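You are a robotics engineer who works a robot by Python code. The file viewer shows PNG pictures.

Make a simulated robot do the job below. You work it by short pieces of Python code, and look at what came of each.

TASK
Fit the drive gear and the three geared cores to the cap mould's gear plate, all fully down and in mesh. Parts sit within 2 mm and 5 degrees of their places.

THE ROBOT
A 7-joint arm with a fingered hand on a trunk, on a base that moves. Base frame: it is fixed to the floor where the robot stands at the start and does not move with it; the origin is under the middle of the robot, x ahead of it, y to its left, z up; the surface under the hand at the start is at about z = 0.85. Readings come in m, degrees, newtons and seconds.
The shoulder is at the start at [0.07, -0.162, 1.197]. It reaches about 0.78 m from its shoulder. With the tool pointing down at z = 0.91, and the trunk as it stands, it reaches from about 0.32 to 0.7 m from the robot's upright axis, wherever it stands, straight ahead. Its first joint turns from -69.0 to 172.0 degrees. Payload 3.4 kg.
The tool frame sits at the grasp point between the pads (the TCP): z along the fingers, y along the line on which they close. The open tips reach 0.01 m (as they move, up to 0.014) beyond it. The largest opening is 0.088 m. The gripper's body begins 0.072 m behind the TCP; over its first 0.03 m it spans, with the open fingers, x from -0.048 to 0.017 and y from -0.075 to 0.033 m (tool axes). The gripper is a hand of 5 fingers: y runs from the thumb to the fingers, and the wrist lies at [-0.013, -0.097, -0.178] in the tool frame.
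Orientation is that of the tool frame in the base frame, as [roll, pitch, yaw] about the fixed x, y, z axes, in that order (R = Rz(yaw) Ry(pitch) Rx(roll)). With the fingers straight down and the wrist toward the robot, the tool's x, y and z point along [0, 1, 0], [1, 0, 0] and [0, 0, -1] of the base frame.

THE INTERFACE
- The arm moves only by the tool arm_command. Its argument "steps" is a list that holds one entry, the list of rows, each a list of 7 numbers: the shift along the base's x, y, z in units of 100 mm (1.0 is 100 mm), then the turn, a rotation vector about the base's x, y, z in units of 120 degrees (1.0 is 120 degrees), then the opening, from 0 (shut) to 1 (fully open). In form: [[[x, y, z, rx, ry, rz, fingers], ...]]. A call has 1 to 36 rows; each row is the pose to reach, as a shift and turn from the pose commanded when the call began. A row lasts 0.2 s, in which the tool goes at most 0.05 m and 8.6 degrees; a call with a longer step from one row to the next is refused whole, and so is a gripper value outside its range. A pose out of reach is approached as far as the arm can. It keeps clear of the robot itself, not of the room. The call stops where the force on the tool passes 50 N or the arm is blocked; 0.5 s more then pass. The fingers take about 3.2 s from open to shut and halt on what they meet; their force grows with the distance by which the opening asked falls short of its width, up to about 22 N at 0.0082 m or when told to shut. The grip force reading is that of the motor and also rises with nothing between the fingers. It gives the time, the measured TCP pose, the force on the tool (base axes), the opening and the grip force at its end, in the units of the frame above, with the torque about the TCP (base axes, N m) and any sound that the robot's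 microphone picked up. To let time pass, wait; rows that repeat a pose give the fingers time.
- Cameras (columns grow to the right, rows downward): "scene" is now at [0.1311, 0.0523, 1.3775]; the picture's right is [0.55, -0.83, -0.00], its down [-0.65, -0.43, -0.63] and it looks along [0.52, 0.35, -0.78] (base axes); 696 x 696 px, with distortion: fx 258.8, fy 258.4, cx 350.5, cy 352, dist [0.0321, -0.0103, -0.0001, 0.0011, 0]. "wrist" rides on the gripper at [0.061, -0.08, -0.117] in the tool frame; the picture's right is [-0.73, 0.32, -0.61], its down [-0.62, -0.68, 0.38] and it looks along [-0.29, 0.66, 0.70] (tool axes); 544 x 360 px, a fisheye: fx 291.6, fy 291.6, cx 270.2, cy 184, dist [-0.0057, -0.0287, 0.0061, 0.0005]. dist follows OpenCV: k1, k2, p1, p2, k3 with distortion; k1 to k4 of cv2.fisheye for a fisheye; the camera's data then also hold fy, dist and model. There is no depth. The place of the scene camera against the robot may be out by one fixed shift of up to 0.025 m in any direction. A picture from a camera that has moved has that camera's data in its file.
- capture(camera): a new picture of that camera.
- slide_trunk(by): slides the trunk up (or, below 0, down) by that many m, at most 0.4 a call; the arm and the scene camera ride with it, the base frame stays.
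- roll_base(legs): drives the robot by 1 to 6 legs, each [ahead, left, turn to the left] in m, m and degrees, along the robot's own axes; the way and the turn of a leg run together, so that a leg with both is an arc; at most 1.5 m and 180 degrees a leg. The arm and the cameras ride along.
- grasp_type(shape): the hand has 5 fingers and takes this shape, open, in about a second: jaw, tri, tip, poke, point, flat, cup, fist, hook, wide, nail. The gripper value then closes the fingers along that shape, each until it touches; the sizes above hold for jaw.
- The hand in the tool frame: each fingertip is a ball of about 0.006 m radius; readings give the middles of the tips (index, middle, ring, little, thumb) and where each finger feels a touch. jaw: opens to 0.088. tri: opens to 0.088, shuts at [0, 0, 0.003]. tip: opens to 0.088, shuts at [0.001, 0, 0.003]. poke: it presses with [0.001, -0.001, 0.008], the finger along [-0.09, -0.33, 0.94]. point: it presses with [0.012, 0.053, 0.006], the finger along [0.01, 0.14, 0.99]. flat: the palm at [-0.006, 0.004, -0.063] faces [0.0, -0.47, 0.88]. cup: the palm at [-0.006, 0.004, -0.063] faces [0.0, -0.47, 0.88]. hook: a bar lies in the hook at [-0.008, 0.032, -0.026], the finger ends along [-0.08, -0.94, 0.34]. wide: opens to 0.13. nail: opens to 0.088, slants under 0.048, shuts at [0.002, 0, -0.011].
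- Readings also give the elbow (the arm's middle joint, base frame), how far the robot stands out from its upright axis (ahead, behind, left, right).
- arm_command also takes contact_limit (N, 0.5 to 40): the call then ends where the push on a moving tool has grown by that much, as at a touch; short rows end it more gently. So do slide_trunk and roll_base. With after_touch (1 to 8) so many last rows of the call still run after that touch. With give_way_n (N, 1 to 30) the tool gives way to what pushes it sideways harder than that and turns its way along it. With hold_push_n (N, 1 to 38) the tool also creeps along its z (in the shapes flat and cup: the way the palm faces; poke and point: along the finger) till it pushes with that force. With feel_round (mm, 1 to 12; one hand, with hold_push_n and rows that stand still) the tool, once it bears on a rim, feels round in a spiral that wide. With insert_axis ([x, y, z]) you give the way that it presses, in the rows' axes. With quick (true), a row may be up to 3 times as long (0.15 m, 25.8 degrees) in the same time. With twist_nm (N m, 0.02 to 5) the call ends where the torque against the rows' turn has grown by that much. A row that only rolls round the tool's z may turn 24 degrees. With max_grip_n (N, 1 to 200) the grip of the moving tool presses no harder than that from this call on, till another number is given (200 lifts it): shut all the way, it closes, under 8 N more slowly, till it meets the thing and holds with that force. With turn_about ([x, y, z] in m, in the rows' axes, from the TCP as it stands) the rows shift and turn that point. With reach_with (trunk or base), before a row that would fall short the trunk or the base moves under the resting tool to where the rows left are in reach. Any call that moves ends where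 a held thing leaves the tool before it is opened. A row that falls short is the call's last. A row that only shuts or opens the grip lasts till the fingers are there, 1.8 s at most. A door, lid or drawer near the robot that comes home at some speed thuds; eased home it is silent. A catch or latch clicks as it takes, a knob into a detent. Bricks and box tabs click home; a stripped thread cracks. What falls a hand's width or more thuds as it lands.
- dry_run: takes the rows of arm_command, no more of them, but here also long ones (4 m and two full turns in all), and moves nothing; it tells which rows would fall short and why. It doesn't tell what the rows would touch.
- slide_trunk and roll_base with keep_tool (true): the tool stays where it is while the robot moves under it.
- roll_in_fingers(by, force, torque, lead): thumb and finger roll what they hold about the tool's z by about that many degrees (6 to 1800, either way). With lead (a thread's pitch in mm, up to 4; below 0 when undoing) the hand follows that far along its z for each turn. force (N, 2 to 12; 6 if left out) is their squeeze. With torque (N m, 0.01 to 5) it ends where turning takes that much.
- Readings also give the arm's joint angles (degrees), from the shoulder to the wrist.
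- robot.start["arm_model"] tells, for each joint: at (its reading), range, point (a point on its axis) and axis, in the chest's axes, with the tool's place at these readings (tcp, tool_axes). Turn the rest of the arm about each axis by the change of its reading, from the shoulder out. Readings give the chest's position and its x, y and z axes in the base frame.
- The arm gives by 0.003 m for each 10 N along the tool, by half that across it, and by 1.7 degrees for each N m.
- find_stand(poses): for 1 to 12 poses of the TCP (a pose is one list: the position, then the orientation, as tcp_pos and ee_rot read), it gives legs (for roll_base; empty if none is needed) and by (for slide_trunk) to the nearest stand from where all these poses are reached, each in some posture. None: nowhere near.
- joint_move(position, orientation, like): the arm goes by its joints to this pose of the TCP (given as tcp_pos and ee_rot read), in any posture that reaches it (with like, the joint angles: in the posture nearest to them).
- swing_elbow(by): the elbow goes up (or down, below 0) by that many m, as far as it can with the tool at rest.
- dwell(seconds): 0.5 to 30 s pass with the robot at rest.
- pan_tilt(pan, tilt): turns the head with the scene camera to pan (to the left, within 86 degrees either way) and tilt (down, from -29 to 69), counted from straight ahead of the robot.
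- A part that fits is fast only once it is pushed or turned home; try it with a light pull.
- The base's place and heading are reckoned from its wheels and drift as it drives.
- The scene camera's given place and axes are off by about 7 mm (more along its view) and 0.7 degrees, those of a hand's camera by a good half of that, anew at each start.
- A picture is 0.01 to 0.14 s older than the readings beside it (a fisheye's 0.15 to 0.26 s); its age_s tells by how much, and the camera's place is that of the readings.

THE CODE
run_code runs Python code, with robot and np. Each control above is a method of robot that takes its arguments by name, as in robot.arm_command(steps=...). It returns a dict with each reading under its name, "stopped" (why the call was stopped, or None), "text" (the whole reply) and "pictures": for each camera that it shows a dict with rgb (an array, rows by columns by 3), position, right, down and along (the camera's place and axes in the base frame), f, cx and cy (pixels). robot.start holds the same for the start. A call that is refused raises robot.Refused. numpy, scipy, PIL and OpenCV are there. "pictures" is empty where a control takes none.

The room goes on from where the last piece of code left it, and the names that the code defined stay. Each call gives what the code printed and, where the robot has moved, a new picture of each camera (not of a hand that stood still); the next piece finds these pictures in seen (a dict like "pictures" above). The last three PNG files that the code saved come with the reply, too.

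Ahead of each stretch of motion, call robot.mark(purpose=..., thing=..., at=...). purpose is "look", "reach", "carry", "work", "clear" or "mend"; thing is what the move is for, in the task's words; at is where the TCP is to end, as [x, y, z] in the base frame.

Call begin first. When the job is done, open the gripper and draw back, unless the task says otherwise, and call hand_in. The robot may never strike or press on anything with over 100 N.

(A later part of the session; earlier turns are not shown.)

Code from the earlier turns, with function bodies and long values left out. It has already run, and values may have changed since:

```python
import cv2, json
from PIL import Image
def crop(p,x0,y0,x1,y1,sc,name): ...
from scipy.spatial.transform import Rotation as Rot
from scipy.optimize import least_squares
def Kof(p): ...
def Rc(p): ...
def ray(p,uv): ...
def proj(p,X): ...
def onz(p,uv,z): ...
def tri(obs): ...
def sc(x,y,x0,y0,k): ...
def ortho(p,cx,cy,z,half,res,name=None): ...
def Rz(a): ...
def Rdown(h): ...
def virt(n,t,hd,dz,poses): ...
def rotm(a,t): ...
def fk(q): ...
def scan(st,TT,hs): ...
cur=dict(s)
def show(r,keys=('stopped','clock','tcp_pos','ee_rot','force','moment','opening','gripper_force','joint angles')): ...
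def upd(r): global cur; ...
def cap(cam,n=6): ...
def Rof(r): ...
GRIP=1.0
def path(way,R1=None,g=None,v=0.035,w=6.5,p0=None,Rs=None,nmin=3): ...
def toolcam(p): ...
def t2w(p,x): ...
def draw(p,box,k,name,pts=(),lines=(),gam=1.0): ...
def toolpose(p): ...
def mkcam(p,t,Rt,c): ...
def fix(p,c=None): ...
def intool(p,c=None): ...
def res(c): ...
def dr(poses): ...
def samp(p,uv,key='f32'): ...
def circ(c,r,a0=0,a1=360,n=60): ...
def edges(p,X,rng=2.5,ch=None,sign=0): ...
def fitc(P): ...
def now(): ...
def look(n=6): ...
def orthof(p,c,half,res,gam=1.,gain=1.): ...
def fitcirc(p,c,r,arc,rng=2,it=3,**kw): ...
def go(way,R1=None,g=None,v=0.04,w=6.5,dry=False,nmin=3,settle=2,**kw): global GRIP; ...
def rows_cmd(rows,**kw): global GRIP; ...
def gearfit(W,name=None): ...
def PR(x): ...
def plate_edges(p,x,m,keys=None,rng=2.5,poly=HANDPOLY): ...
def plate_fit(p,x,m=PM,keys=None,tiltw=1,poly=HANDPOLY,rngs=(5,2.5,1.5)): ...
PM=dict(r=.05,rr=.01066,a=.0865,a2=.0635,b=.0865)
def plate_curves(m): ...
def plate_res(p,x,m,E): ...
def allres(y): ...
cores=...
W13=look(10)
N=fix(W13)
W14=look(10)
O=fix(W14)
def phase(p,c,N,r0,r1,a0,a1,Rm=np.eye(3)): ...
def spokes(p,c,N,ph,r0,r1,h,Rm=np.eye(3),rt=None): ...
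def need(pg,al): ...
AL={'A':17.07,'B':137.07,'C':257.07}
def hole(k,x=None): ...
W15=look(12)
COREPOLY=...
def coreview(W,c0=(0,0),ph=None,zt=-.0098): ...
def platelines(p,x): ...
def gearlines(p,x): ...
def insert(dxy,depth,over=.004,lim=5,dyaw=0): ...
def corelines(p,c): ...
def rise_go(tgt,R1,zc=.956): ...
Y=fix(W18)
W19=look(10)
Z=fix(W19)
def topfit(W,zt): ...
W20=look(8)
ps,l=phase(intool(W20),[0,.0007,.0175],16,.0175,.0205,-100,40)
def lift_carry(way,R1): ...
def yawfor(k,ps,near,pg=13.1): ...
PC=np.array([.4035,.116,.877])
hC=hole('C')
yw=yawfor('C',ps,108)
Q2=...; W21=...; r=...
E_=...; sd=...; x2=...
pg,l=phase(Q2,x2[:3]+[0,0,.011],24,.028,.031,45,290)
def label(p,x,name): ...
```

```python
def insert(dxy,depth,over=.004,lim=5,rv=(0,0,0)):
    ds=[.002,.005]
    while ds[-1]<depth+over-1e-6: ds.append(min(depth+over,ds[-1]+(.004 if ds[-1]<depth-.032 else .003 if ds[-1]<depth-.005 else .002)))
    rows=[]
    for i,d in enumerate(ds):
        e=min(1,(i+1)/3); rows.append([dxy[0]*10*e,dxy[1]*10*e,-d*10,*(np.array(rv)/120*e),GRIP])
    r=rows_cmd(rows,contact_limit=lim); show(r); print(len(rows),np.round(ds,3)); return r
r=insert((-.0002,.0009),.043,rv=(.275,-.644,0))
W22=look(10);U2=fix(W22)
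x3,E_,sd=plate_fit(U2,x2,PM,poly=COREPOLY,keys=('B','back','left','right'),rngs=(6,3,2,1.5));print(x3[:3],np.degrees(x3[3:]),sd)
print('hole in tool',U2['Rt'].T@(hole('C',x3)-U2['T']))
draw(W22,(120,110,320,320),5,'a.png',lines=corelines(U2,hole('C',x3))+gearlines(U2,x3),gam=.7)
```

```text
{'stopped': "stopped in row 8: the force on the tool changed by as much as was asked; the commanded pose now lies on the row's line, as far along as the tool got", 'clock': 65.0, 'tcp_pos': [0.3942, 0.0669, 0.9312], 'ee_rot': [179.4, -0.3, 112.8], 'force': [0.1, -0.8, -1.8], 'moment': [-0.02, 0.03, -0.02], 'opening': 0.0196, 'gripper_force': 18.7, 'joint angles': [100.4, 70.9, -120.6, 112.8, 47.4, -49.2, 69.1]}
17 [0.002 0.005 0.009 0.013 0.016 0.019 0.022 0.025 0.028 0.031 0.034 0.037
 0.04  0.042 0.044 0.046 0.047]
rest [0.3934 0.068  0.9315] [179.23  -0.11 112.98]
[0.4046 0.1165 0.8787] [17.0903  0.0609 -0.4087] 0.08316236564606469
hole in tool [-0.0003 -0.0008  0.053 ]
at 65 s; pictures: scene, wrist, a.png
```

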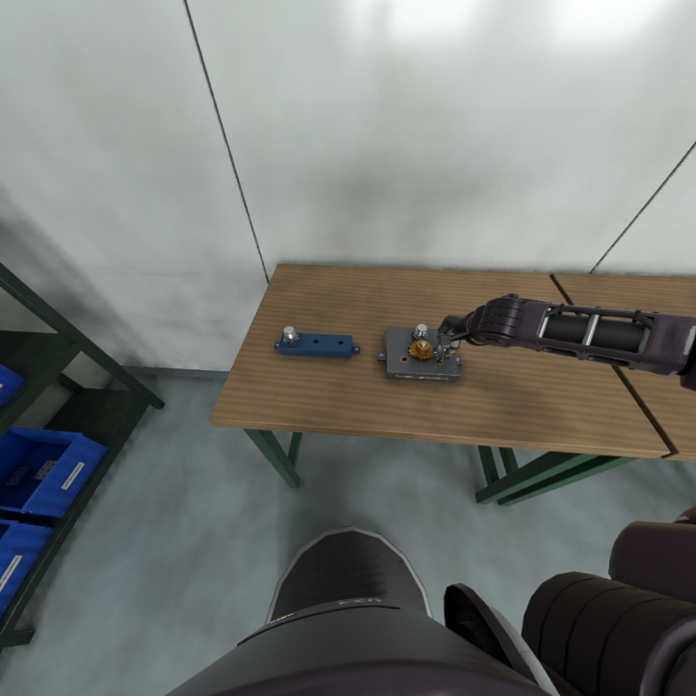

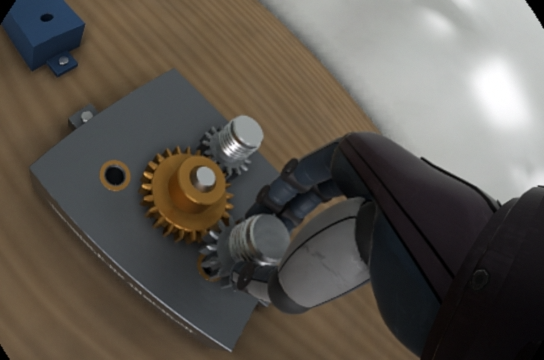

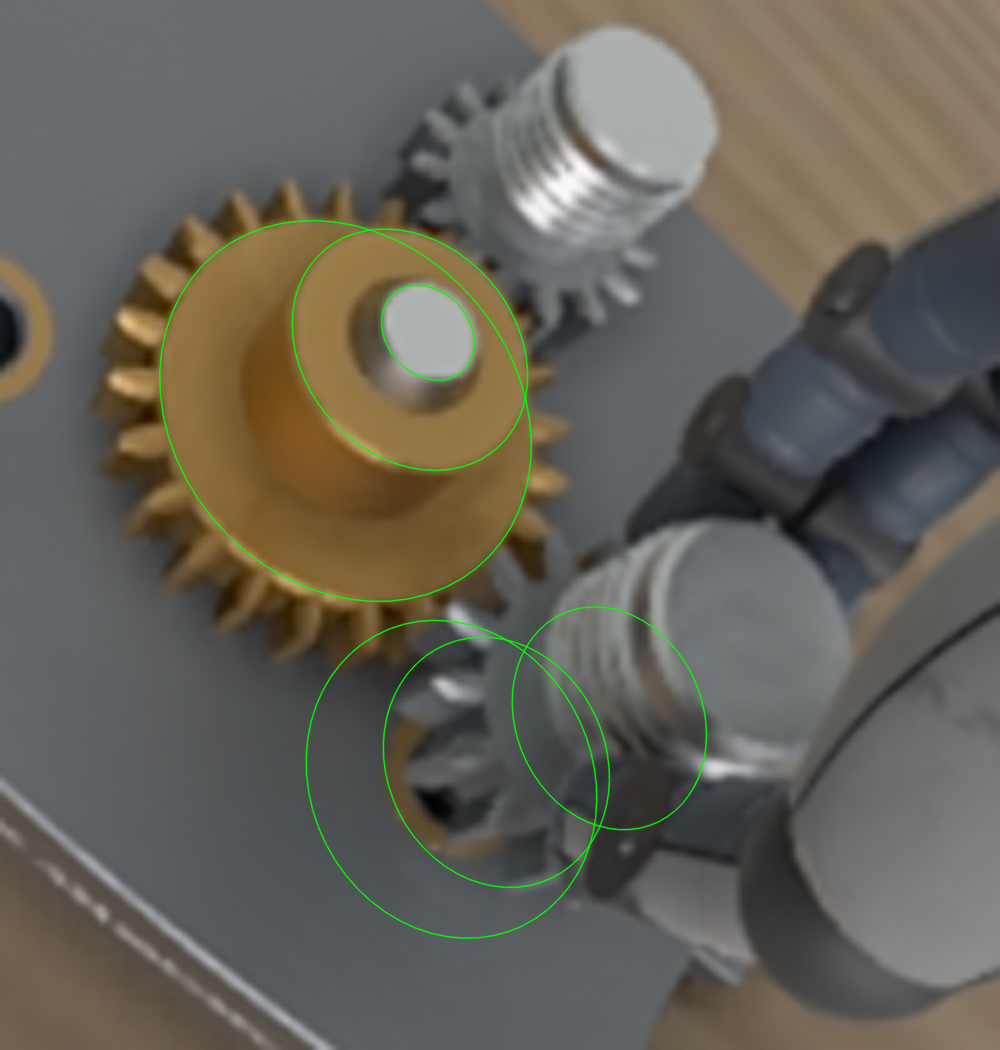

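```python
W22=look(20);U2=fix(W22)
h=hole('C',x3); im=orthof(U2,h,.018,.00005,.7,1.4); n=im.shape[0]
for r_ in (.0107,.0068,.0055): cv2.circle(im,(n//2,n//2),int(r_/.00005),(0,255,0),1,cv2.LINE_AA)
im2=orthof(Q2,hole('B',x2),.018,.00005,.7,1.4)
for r_ in (.0107,.0068,.0055): cv2.circle(im2,(n//2,n//2),int(r_/.00005),(0,255,0),1,cv2.LINE_AA)
Image.fromarray(np.hstack([im,im2])).save('a.png')
Image.fromarray(np.hstack([coreview(W21,zt=-.009),coreview(W22,zt=-.009)])).save('b.png')
print(cur['touch'],cur['fingertips'],U2['Rt'].T@PR(x3)[:,2])
```

```text
rest [0.3934 0.068  0.9315] [179.23  -0.11 112.98]
[[0.0063, 0.0126, 0.0029], [-0.0067, 0.0117, 0.0022], None, None, [0.0003, -0.0115, 0.0024]] [[0.0067, 0.0164, 0.0024], [-0.0072, 0.0156, 0.0015], [-0.0212, -0.0045, -0.0544], [-0.0314, -0.0041, -0.0592], [0.0003, -0.0163, 0.0027]] [ 0.0037  0.0065 -1.    ]
at 65 s; pictures: a.png, b.png
```

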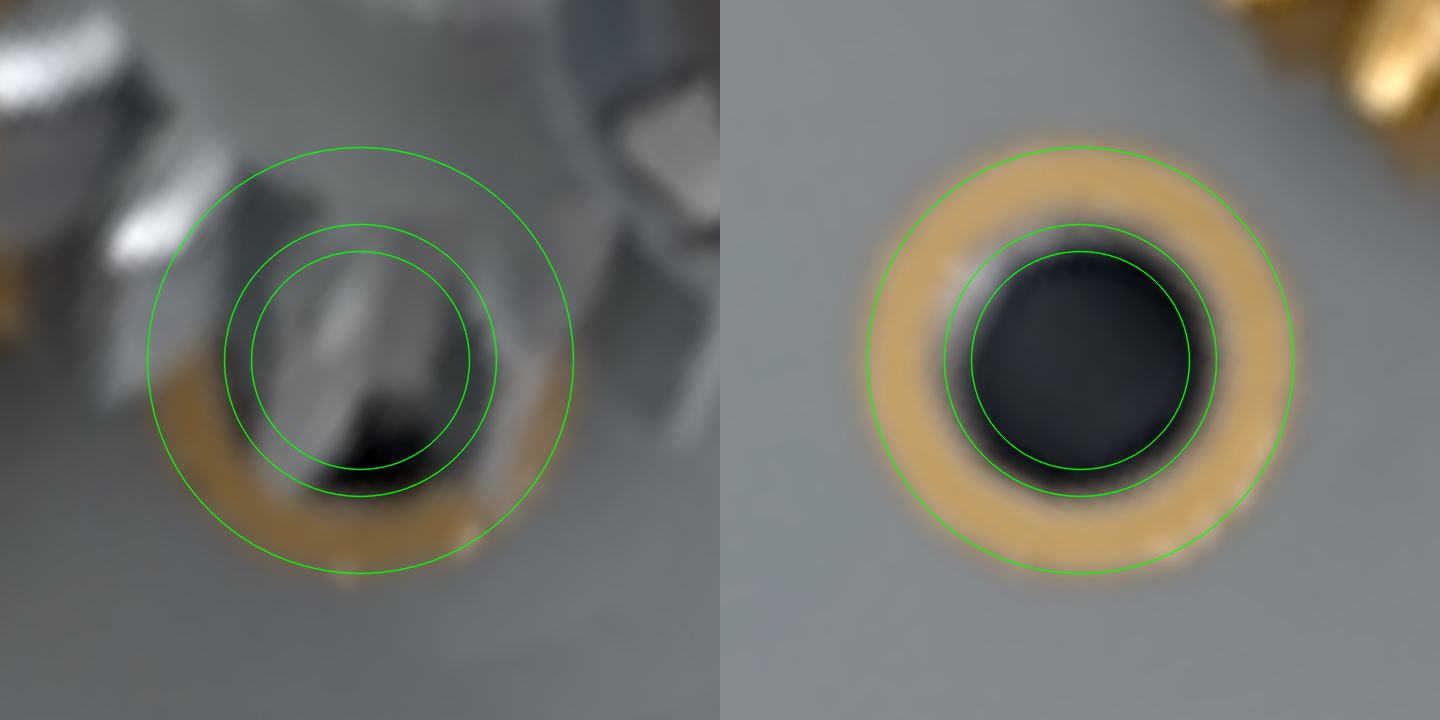

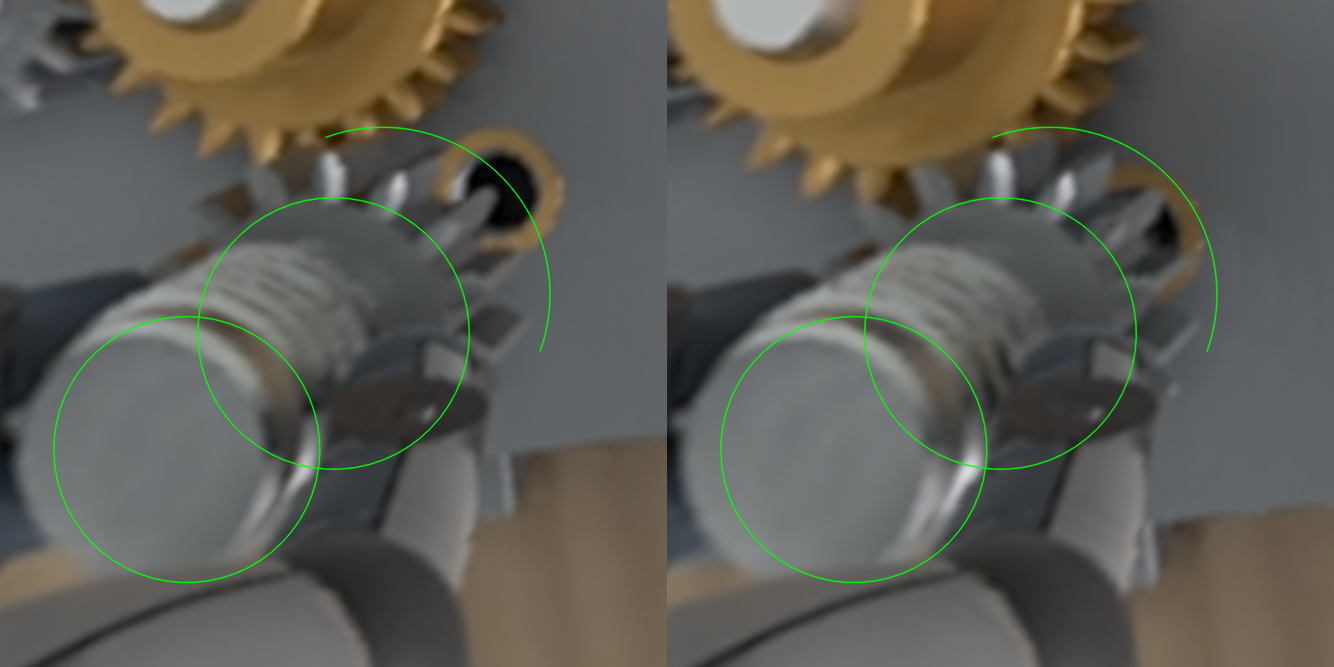

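```python
dx,dy=-.0018,-.0007
ds=[0,0,.001,.003,.006,.009,.012,.015,.018,.021,.023,.025,.027,.029]
rows=[[dx*10*min(1,(i+1)/2),dy*10*min(1,(i+1)/2),-d*10,0,0,0,GRIP] for i,d in enumerate(ds)]
r=rows_cmd(rows,contact_limit=6); show(r)
W23=look(10);U3=fix(W23)
x4,E_,sd=plate_fit(U3,x3,PM,poly=COREPOLY,keys=('B','back','left','right'),rngs=(6,3,2,1.5));print(x4[:3],np.degrees(x4[3:]),sd)
print('hole in tool',U3['Rt'].T@(hole('C',x4)-U3['T']))
draw(W23,(120,90,320,320),5,'a.png',lines=corelines(U3,hole('C',x4))+gearlines(U3,x4),gam=.7)
```

```text
{'stopped': "stopped in row 14: the force on the tool changed by as much as was asked; the commanded pose now lies on the row's line, as far along as the tool got", 'clock': 68.3, 'tcp_pos': [0.3919, 0.0662, 0.9084], 'ee_rot': [179.3, -0.2, 112.8], 'force': [0.7, -1.3, -0.6], 'moment': [-0.01, 0.05, 0.0], 'opening': 0.0197, 'gripper_force': 19.2, 'joint angles': [96.2, 70.0, -120.5, 111.8, 42.9, -47.2, 72.5]}
rest [0.3924 0.0676 0.9083] [179.21  -0.1  112.88]
[0.4059 0.1172 0.8785] [16.9872  0.0751 -0.3448] 0.08385704284022323
hole in tool [-0.0001  0.002   0.03  ]
at 68 s; pictures: scene, wrist, a.png
```

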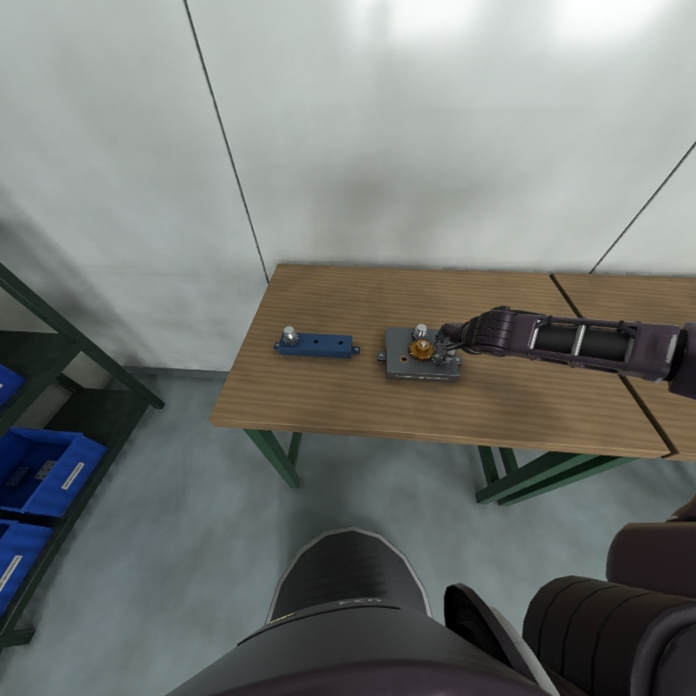

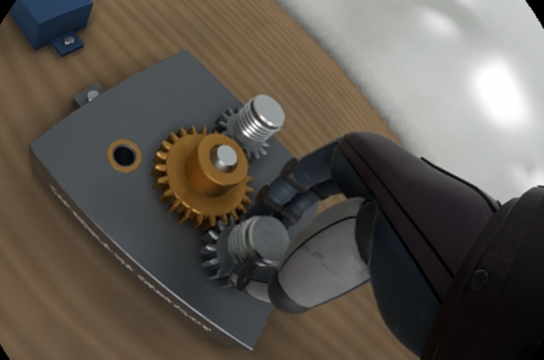

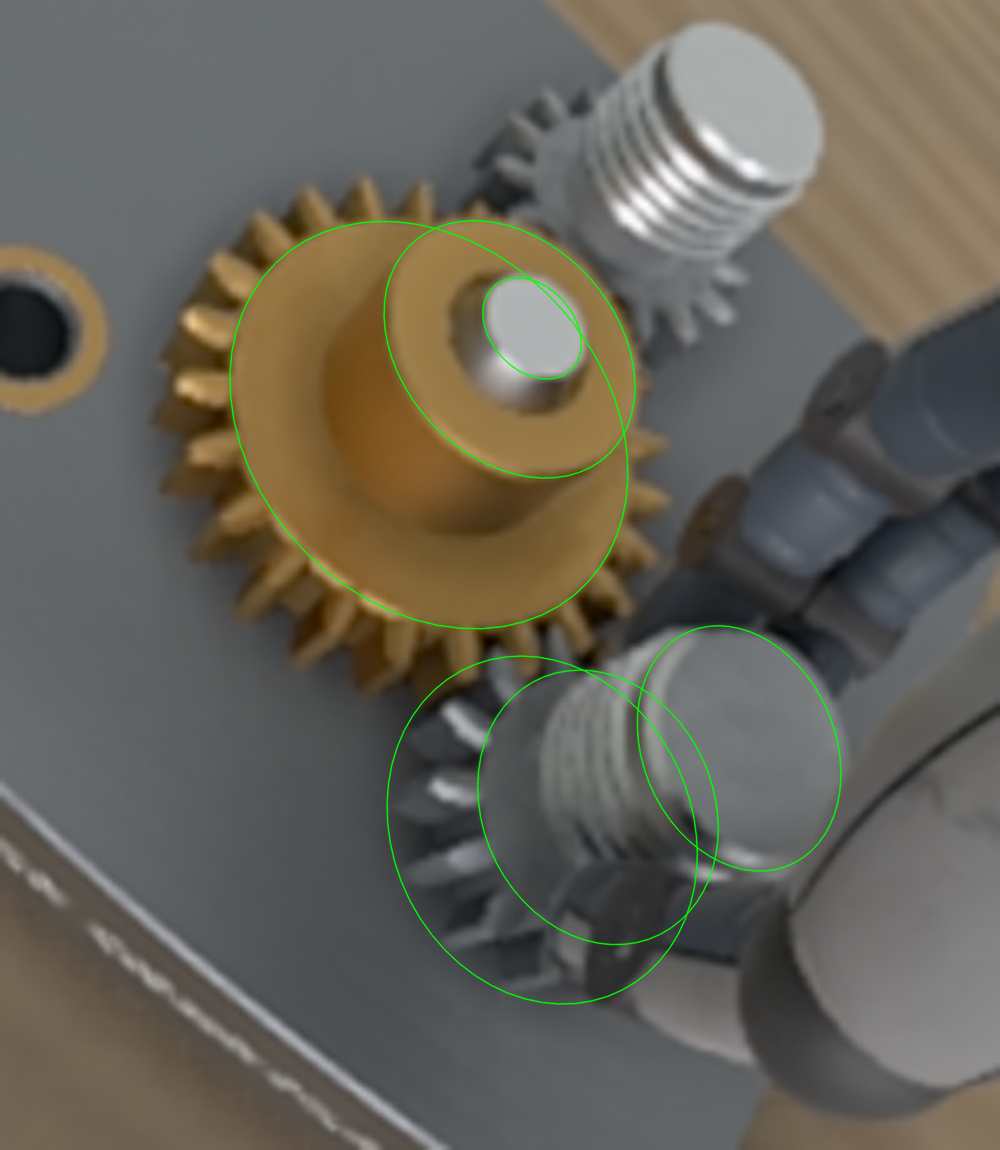

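```python
PM['a2']=.0667; label(U3,x4,'c.png')
p0,_=now()
robot.mark(purpose='work',thing='second geared core',at=[float(p0[0]),float(p0[1]),.907])
r=rows_cmd([[0,0,0,0,0,0,GRIP]]*5,hold_push_n=7); show(r); print(r.get('mean force'))
p0,_=now();print(p0)
robot.mark(purpose='clear',thing='second geared core',at=[float(p0[0]),float(p0[1]),.95])
r=rows_cmd([[0,0,0,0,0,0,.47]]); show(r)
W24=look(8);U4=fix(W24)
x5,E_,sd=plate_fit(U4,x4,PM,poly=COREPOLY,keys=('B','back','left','right'),rngs=(6,3,2,1.5));print(x5[:3],np.degrees(x5[3:]),sd)
print('hole in tool',U4['Rt'].T@(hole('C',x5)-U4['T']), phase(U4,x5[:3]+[0,0,.011],24,.028,.031,60,230))
draw(W24,(120,90,320,320),5,'b.png',lines=corelines(U4,hole('C',x5))+corelines(U4,hole('A',x5)),gam=.7)
c3=cores[2]
robot.mark(purpose='reach',thing='third geared core',at=[float(c3[0]),float(c3[1]),.907])
r=rise_go([c3[0]-.001,c3[1]-.001,.934],Rdown(45))
W25=look(10);Y2=fix(W25)
draw(W25,(150,170,330,350),5,'a.png',lines=corelines(Y2,cores[2]-[0,0,.0385]),gam=.7)
```

```text
{'stopped': None, 'clock': 69.5, 'tcp_pos': [0.3916, 0.0665, 0.908], 'ee_rot': [179.3, -0.4, 112.9], 'force': [1.2, -1.1, 5.3], 'moment': [0.01, 0.0, -0.03], 'opening': 0.0198, 'gripper_force': 19.4, 'joint angles': [95.9, 69.9, -120.4, 111.7, 42.6, -47.1, 72.7]}
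[1.24, -1.91, 3.41]
[0.3906 0.0683 0.9086]
{'stopped': None, 'clock': 71.8, 'tcp_pos': [0.3924, 0.0669, 0.9078], 'ee_rot': [179.4, -0.3, 112.8], 'force': [-0.3, -0.1, 0.1], 'moment': [0.01, 0.01, 0.03], 'opening': 0.0416, 'gripper_force': 0.1, 'joint angles': [96.0, 69.9, -120.3, 111.7, 43.0, -47.2, 72.4]}
rest [0.3912 0.0674 0.9074] [179.27  -0.12 112.98]
[0.4045 0.1163 0.8776] [17.0445  0.0516 -0.311 ] 0.0763795256377363
hole in tool [-0.0006  0.0016  0.03  ] (np.float64(14.02823385410279), array([12.2, 12.5, 12.8, 13.7, 14.3, 14.8, 14.9, 14.7, 14.2,  0. , 14.8]))
{'stopped': None, 'clock': 76.3, 'tcp_pos': [0.3249, 0.4453, 0.9311], 'ee_rot': [-179.7, 0.1, 134.6], 'force': [-0.3, 0.2, 0.5], 'moment': [0.02, -0.02, -0.02], 'opening': 0.0416, 'gripper_force': 0.0, 'joint angles': [89.9, 7.8, -109.1, 67.7, 64.0, -49.4, 61.1]}
rest [0.3237 0.4458 0.9302] [-179.73    0.2   134.77]
at 76 s; pictures: scene, wrist, c.png, b.png, a.png
```

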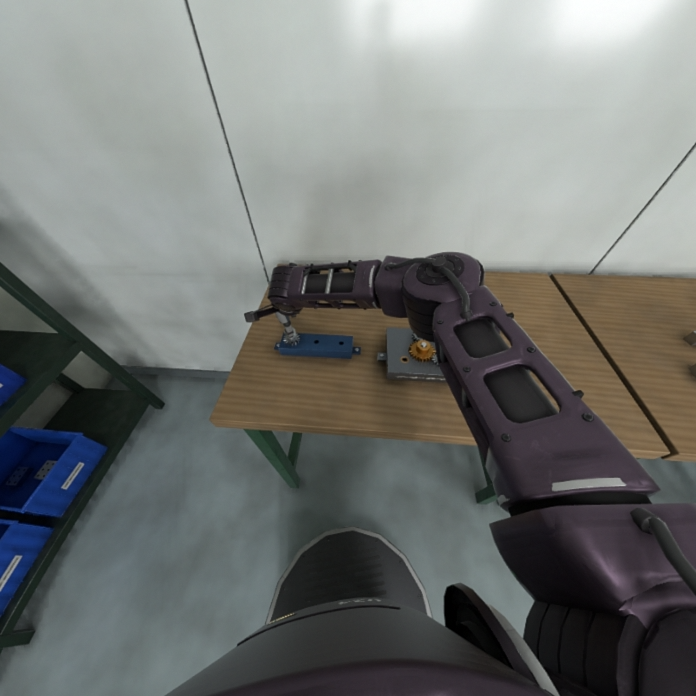

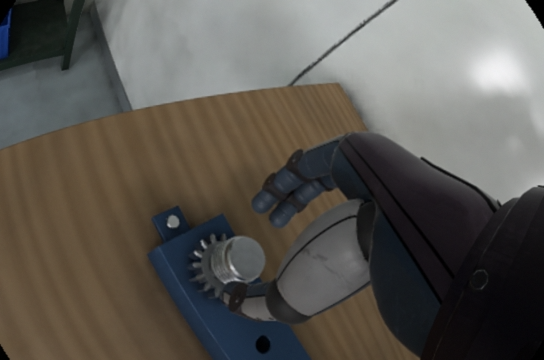

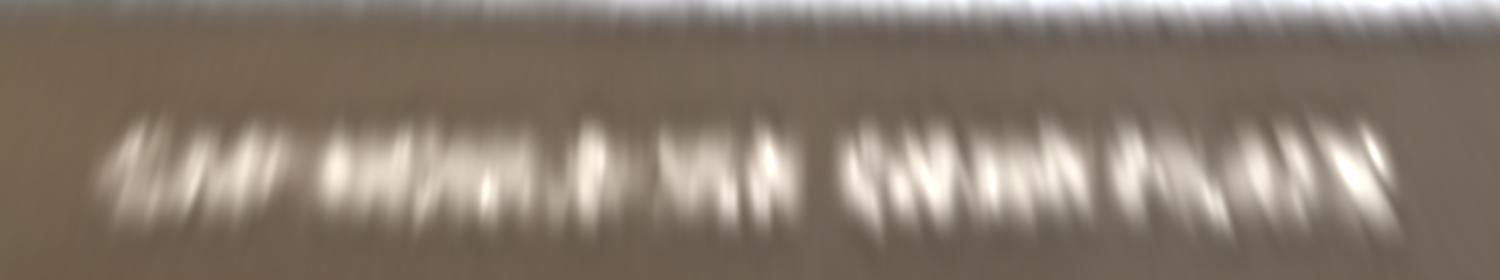

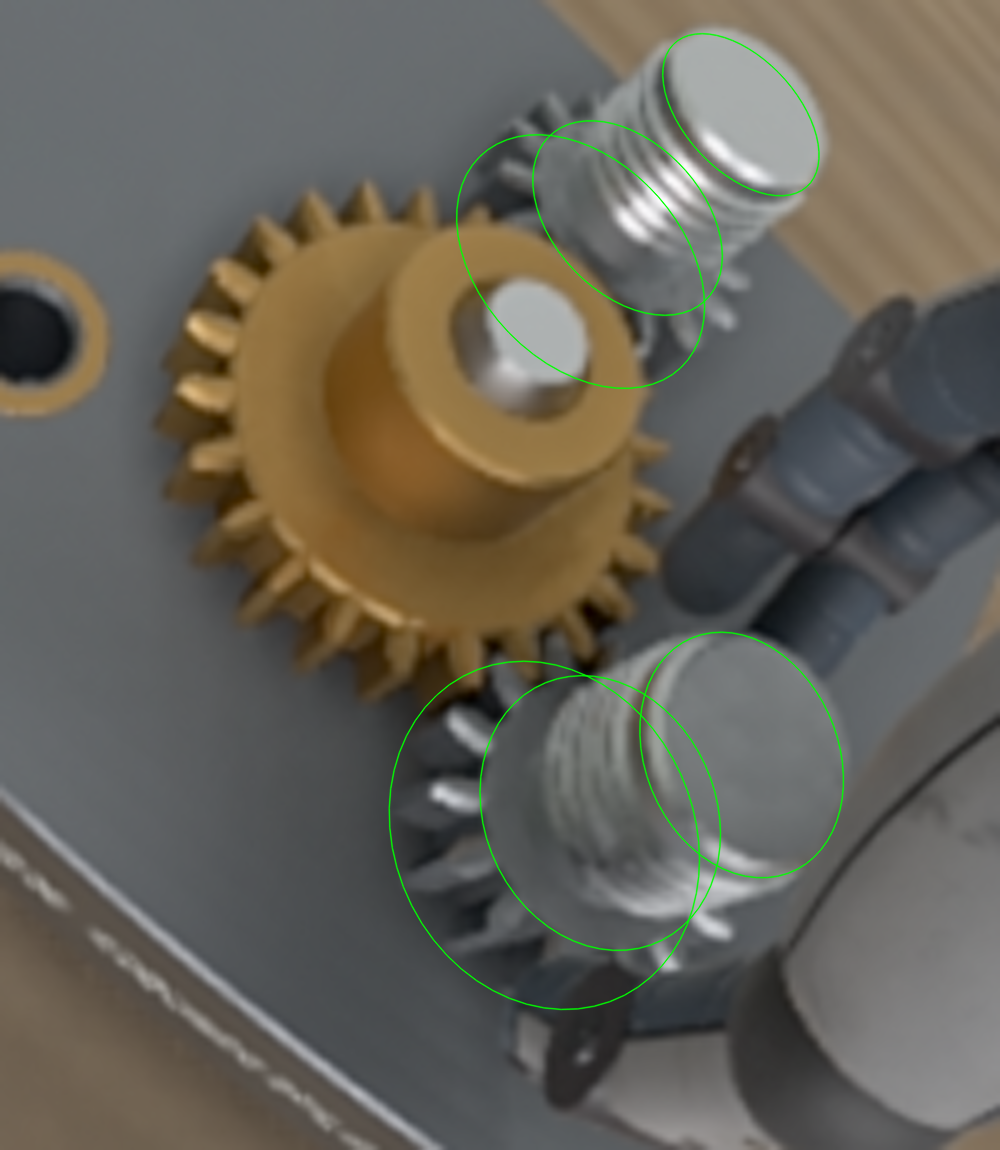

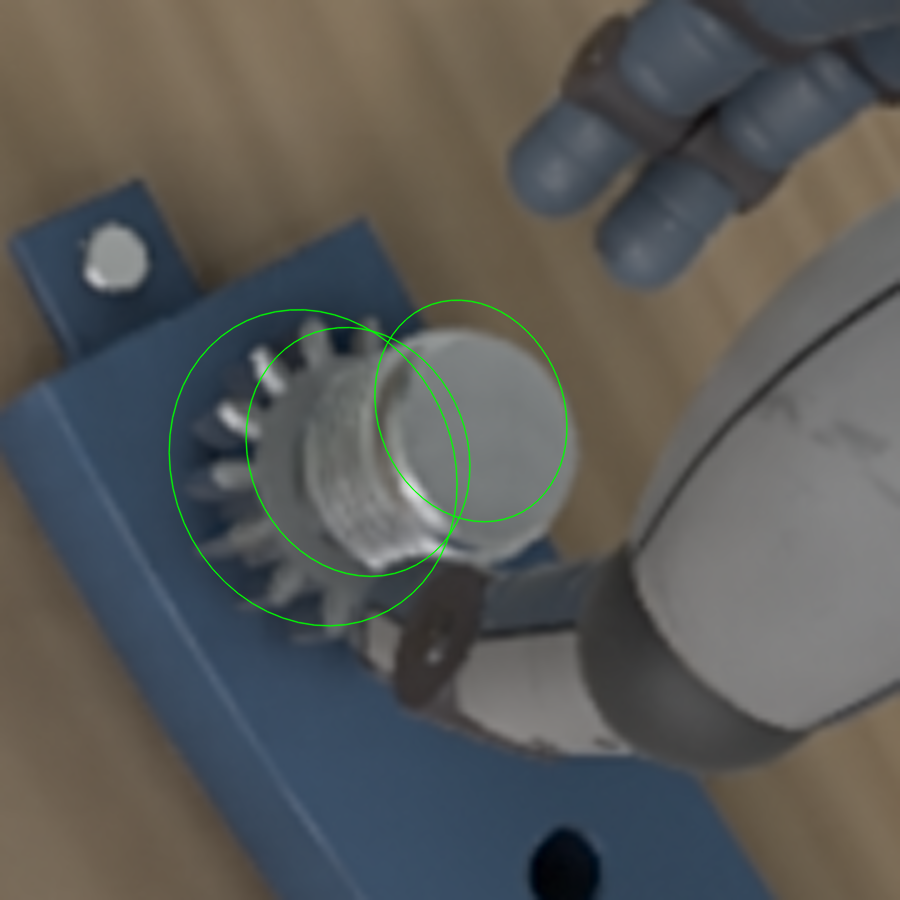

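```python
print(onz(Y2,sc(564,870,150,170,5),.877), onz(Y,sc(584,1033,100,40,3.5),.877))
print('bolt',onz(Y2,sc(117,258,150,170,5),.857),onz(Y,sc(33,390,100,40,3.5),.857))
def topfitw(p,c):
    az=np.degrees(np.arctan2(*(c-p['position'])[1::-1])); z=c[2]; c=np.array(c[:2])*1000
    for it in range(3):
        e,w=edges(p,circ([*(c/1000),z],.0129,az-65,az+55),3,ch=np.ones(3)); P=onz(p,e,z)*1000
        c=least_squares(lambda c:(np.hypot(*(P[:,:2]-c).T)-12.9)*np.sqrt(w/w.max()),c,loss='soft_l1',f_scale=.2).x
    return np.r_[c/1000,z]
c3n=topfitw(Y2,onz(Y2,sc(481,440,150,170,5),.9155));print(c3n,topfitw(Y,cores[2]),topfitw(Z,cores[2]),topfitw(Y,cores[1]),topfitw(Z,cores[1]))
print(Y2['Rt'].T@(c3n-Y2['T']))
draw(W25,(150,170,330,350),5,'a.png',lines=corelines(Y2,c3n-[0,0,.0385]),gam=.7)
```

```text
[0.3442 0.3803 0.877 ] [0.3628 0.3186 0.877 ]
bolt [0.3123 0.4826 0.857 ] [0.3109 0.4844 0.857 ]
[0.3257 0.4425 0.9155] [0.3244 0.4452 0.9155] [0.3258 0.4446 0.9155] [0.344  0.3815 0.9155] [0.3452 0.3808 0.9155]
[-0.0037 -0.0009  0.0147]
at 76 s; pictures: a.png
```

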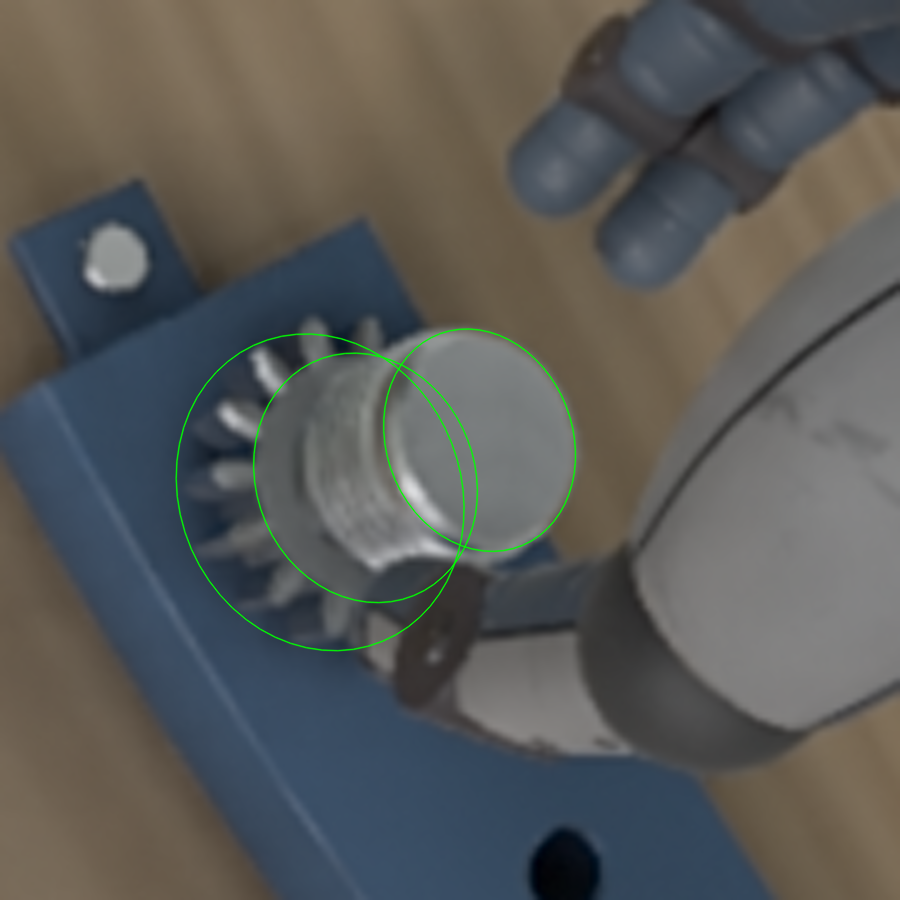

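```python
r=go([[.3252,.4427,.921],[.3252,.4426,.9080]],Rdown(45),v=0.01,settle=2,contact_limit=5)
W26=look(10);Z2=fix(W26)
c3m=topfitw(Z2,c3n);print(c3m,Z2['Rt'].T@(c3m-Z2['T']))
Image.fromarray(np.hstack([coreview(W26,zt=-.009),coreview(W19,zt=-.009)])).save('a.png')
```

```text
{'stopped': None, 'clock': 77.9, 'tcp_pos': [0.3271, 0.4431, 0.9099], 'ee_rot': [179.7, -0.4, 135.1], 'force': [0.5, 0.6, 0.4], 'moment': [0.0, -0.01, -0.01], 'opening': 0.0416, 'gripper_force': 0.1, 'joint angles': [87.3, 8.2, -109.5, 67.0, 61.1, -46.9, 61.9]}
rest [0.3249 0.4436 0.9087] [179.63  -0.13 135.24]
[0.3254 0.4431 0.9155] [-0.0007 -0.     -0.0068]
at 78 s; pictures: scene, wrist, a.png
```

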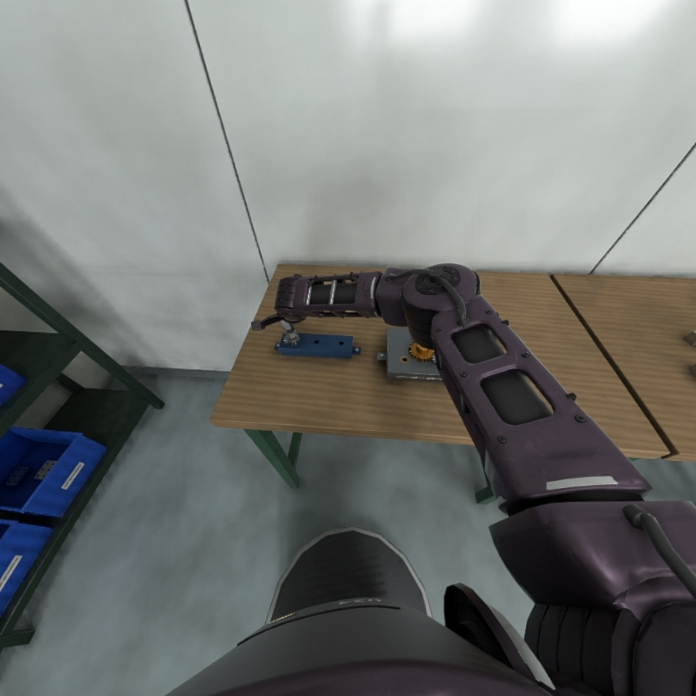

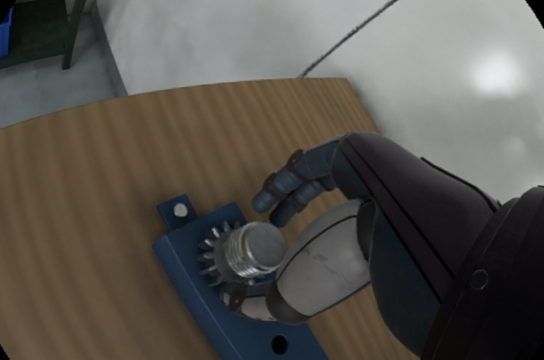

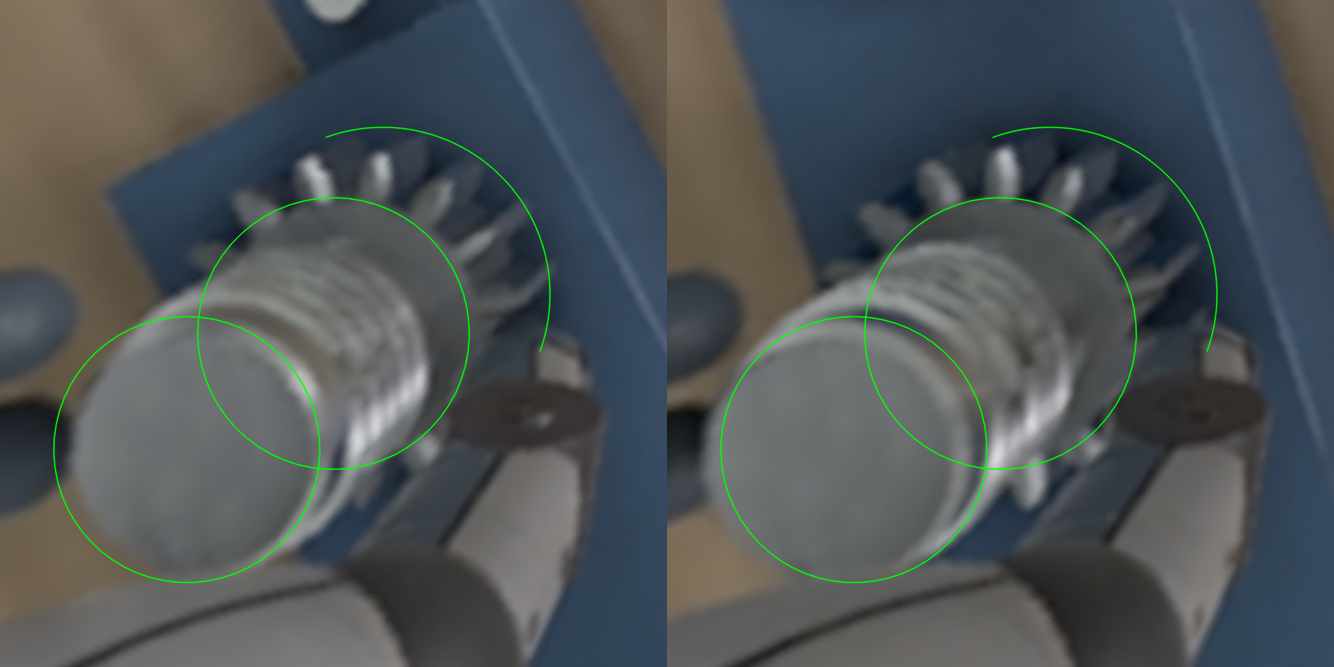

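```python
r=rows_cmd([[-.001,-.008,-.015,0,0,0,.42]]+[[-.001,-.008,-.015,0,0,0,.14]]*3); show(r); print(r['touch'],r.get('mean force'))
W27=look(8)
ps,l=phase(intool(W27),[-.0003,.0007,.0175],16,.0175,.0205,-100,40);print(ps,l)
Image.fromarray(np.hstack([coreview(W26,zt=-.009),coreview(W27,zt=-.009)])).save('a.png')
```

```text
{'stopped': None, 'clock': 79.6, 'tcp_pos': [0.325, 0.4407, 0.9084], 'ee_rot': [179.8, -0.4, 135.1], 'force': [-1.5, -1.0, 0.8], 'moment': [-0.02, 0.03, 0.03], 'opening': 0.0205, 'gripper_force': 19.8, 'joint angles': [87.2, 8.4, -109.6, 67.4, 60.8, -47.0, 62.2]}
[[0.0061, 0.0132, 0.0032], [-0.0057, 0.0111, 0.0028], None, None, [-0.0004, -0.0119, 0.0024]] [-1.86, -1.29, 0.27]
rest [0.323  0.4413 0.9079] [179.76  -0.2  135.2 ]
14.03731917012563 [14.1 12.1 14.2 14.  14.7 15.1]
at 80 s; pictures: scene, wrist, a.png
```

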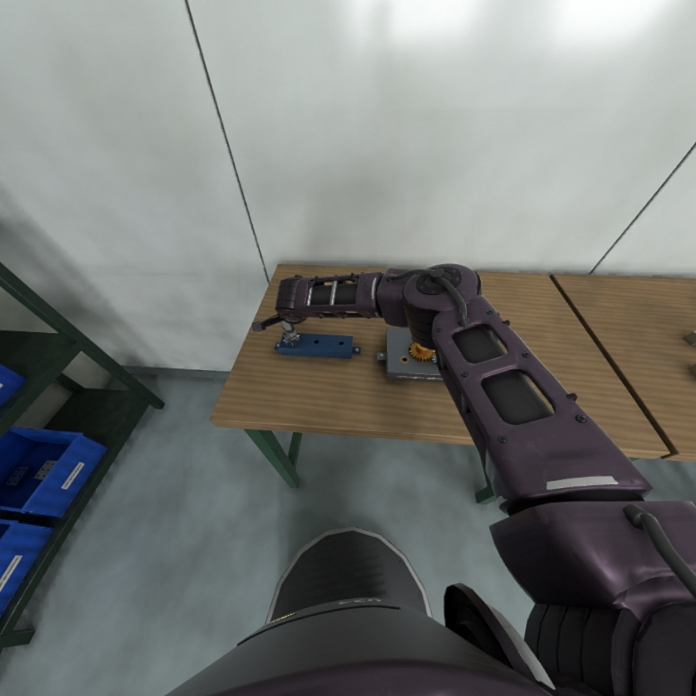

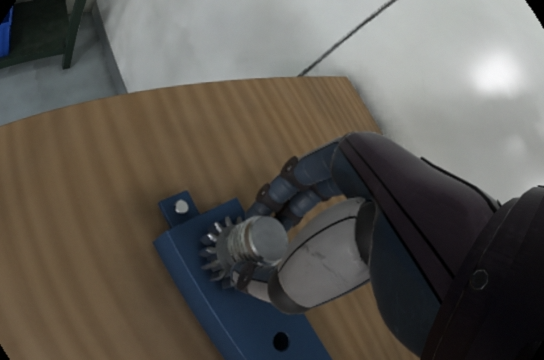

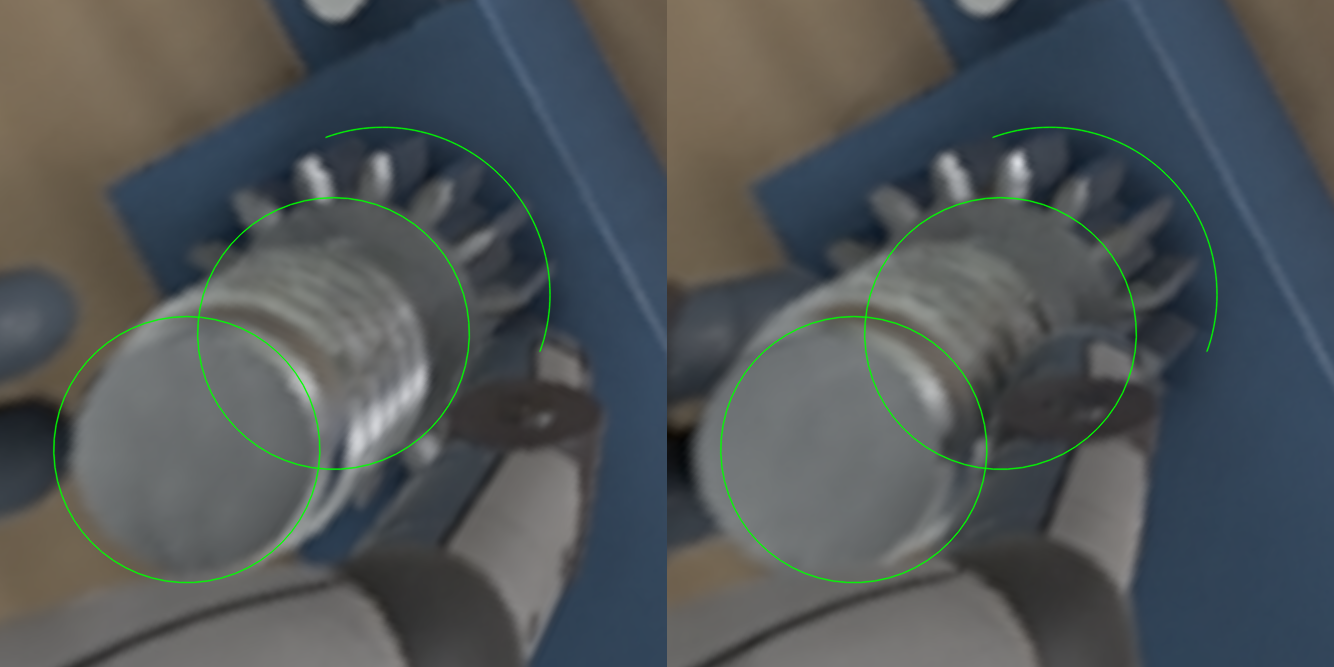

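```python
PC=np.array([.4040,.1163,.877]); hB=hole('B'); yw=yawfor('B',14.2,125,13.4); print(hB,yw)
robot.mark(purpose='carry',thing='third geared core',at=[float(hB[0]),float(hB[1]),.908])
r=lift_carry([[.328,.41,.958],[.352,.25,.962],[hB[0]-.005,hB[1]+.012,.953],[hB[0]-.002,hB[1]-.002,.941]],Rot.from_euler('xyz',[179.7,0,yw],degrees=True))
W28=look(12);Q3=fix(W28)
x6,E_,sd=plate_fit(Q3,np.r_[PC,np.radians(17.07),0,0],PM,poly=COREPOLY,keys=('B','back','left','front'),rngs=(6,3,2,1.5));print(x6[:3],np.degrees(x6[3:]),sd,{k:len(v) for k,v in E_.items()})
print('hole in tool',Q3['Rt'].T@(hole('B',x6)-Q3['T']),'axis',Q3['Rt'].T@PR(x6)[:,2])
print(phase(intool(W28),[-.0003,.0007,.0175],16,.0175,.0205,-100,40))
Image.fromarray(np.hstack([coreview(W27,zt=-.009),coreview(W28,zt=-.009)])).save('a.png')
draw(W28,(90,130,330,360),4.5,'b.png',lines=platelines(Q3,x6),gam=.7)
```

```text
[0.3674 0.1504 0.877 ] 123.02500000000005
{'stopped': None, 'clock': 84.3, 'tcp_pos': [0.3698, 0.1466, 0.9406], 'ee_rot': [179.6, -0.1, 123.1], 'force': [0.3, 0.5, -2.2], 'moment': [-0.01, 0.0, 0.04], 'opening': 0.0199, 'gripper_force': 19.7, 'joint angles': [98.9, 60.2, -117.3, 113.4, 49.3, -50.4, 68.7]}
[0.11, 0.09, -2.3] [[0.0056, 0.0126, 0.0025], [-0.0061, 0.0135, 0.0031], None, None, [-0.0002, -0.0113, 0.0025]] [[0.0081, 0.0158, 0.0033], [-0.0074, 0.0151, 0.0028], [-0.0203, -0.0033, -0.055], [-0.0317, -0.0043, -0.0587], [0.0002, -0.0156, 0.0021]]
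rest [0.3683 0.1477 0.9398] [179.6    0.06 123.15]
[0.4046 0.1157 0.8783] [17.1193  0.0143  0.0543] 0.09902661399759734 {'B': 18, 'back': 6, 'left': 29}
hole in tool [0.002  0.0004 0.0615] axis [-0.0018  0.0076 -1.    ]
(np.float64(11.57860622334439), array([11.4,  9.2, 11. , 11.6, 12.4, 13.8]))
at 84 s; pictures: scene, wrist, a.png, b.png
```

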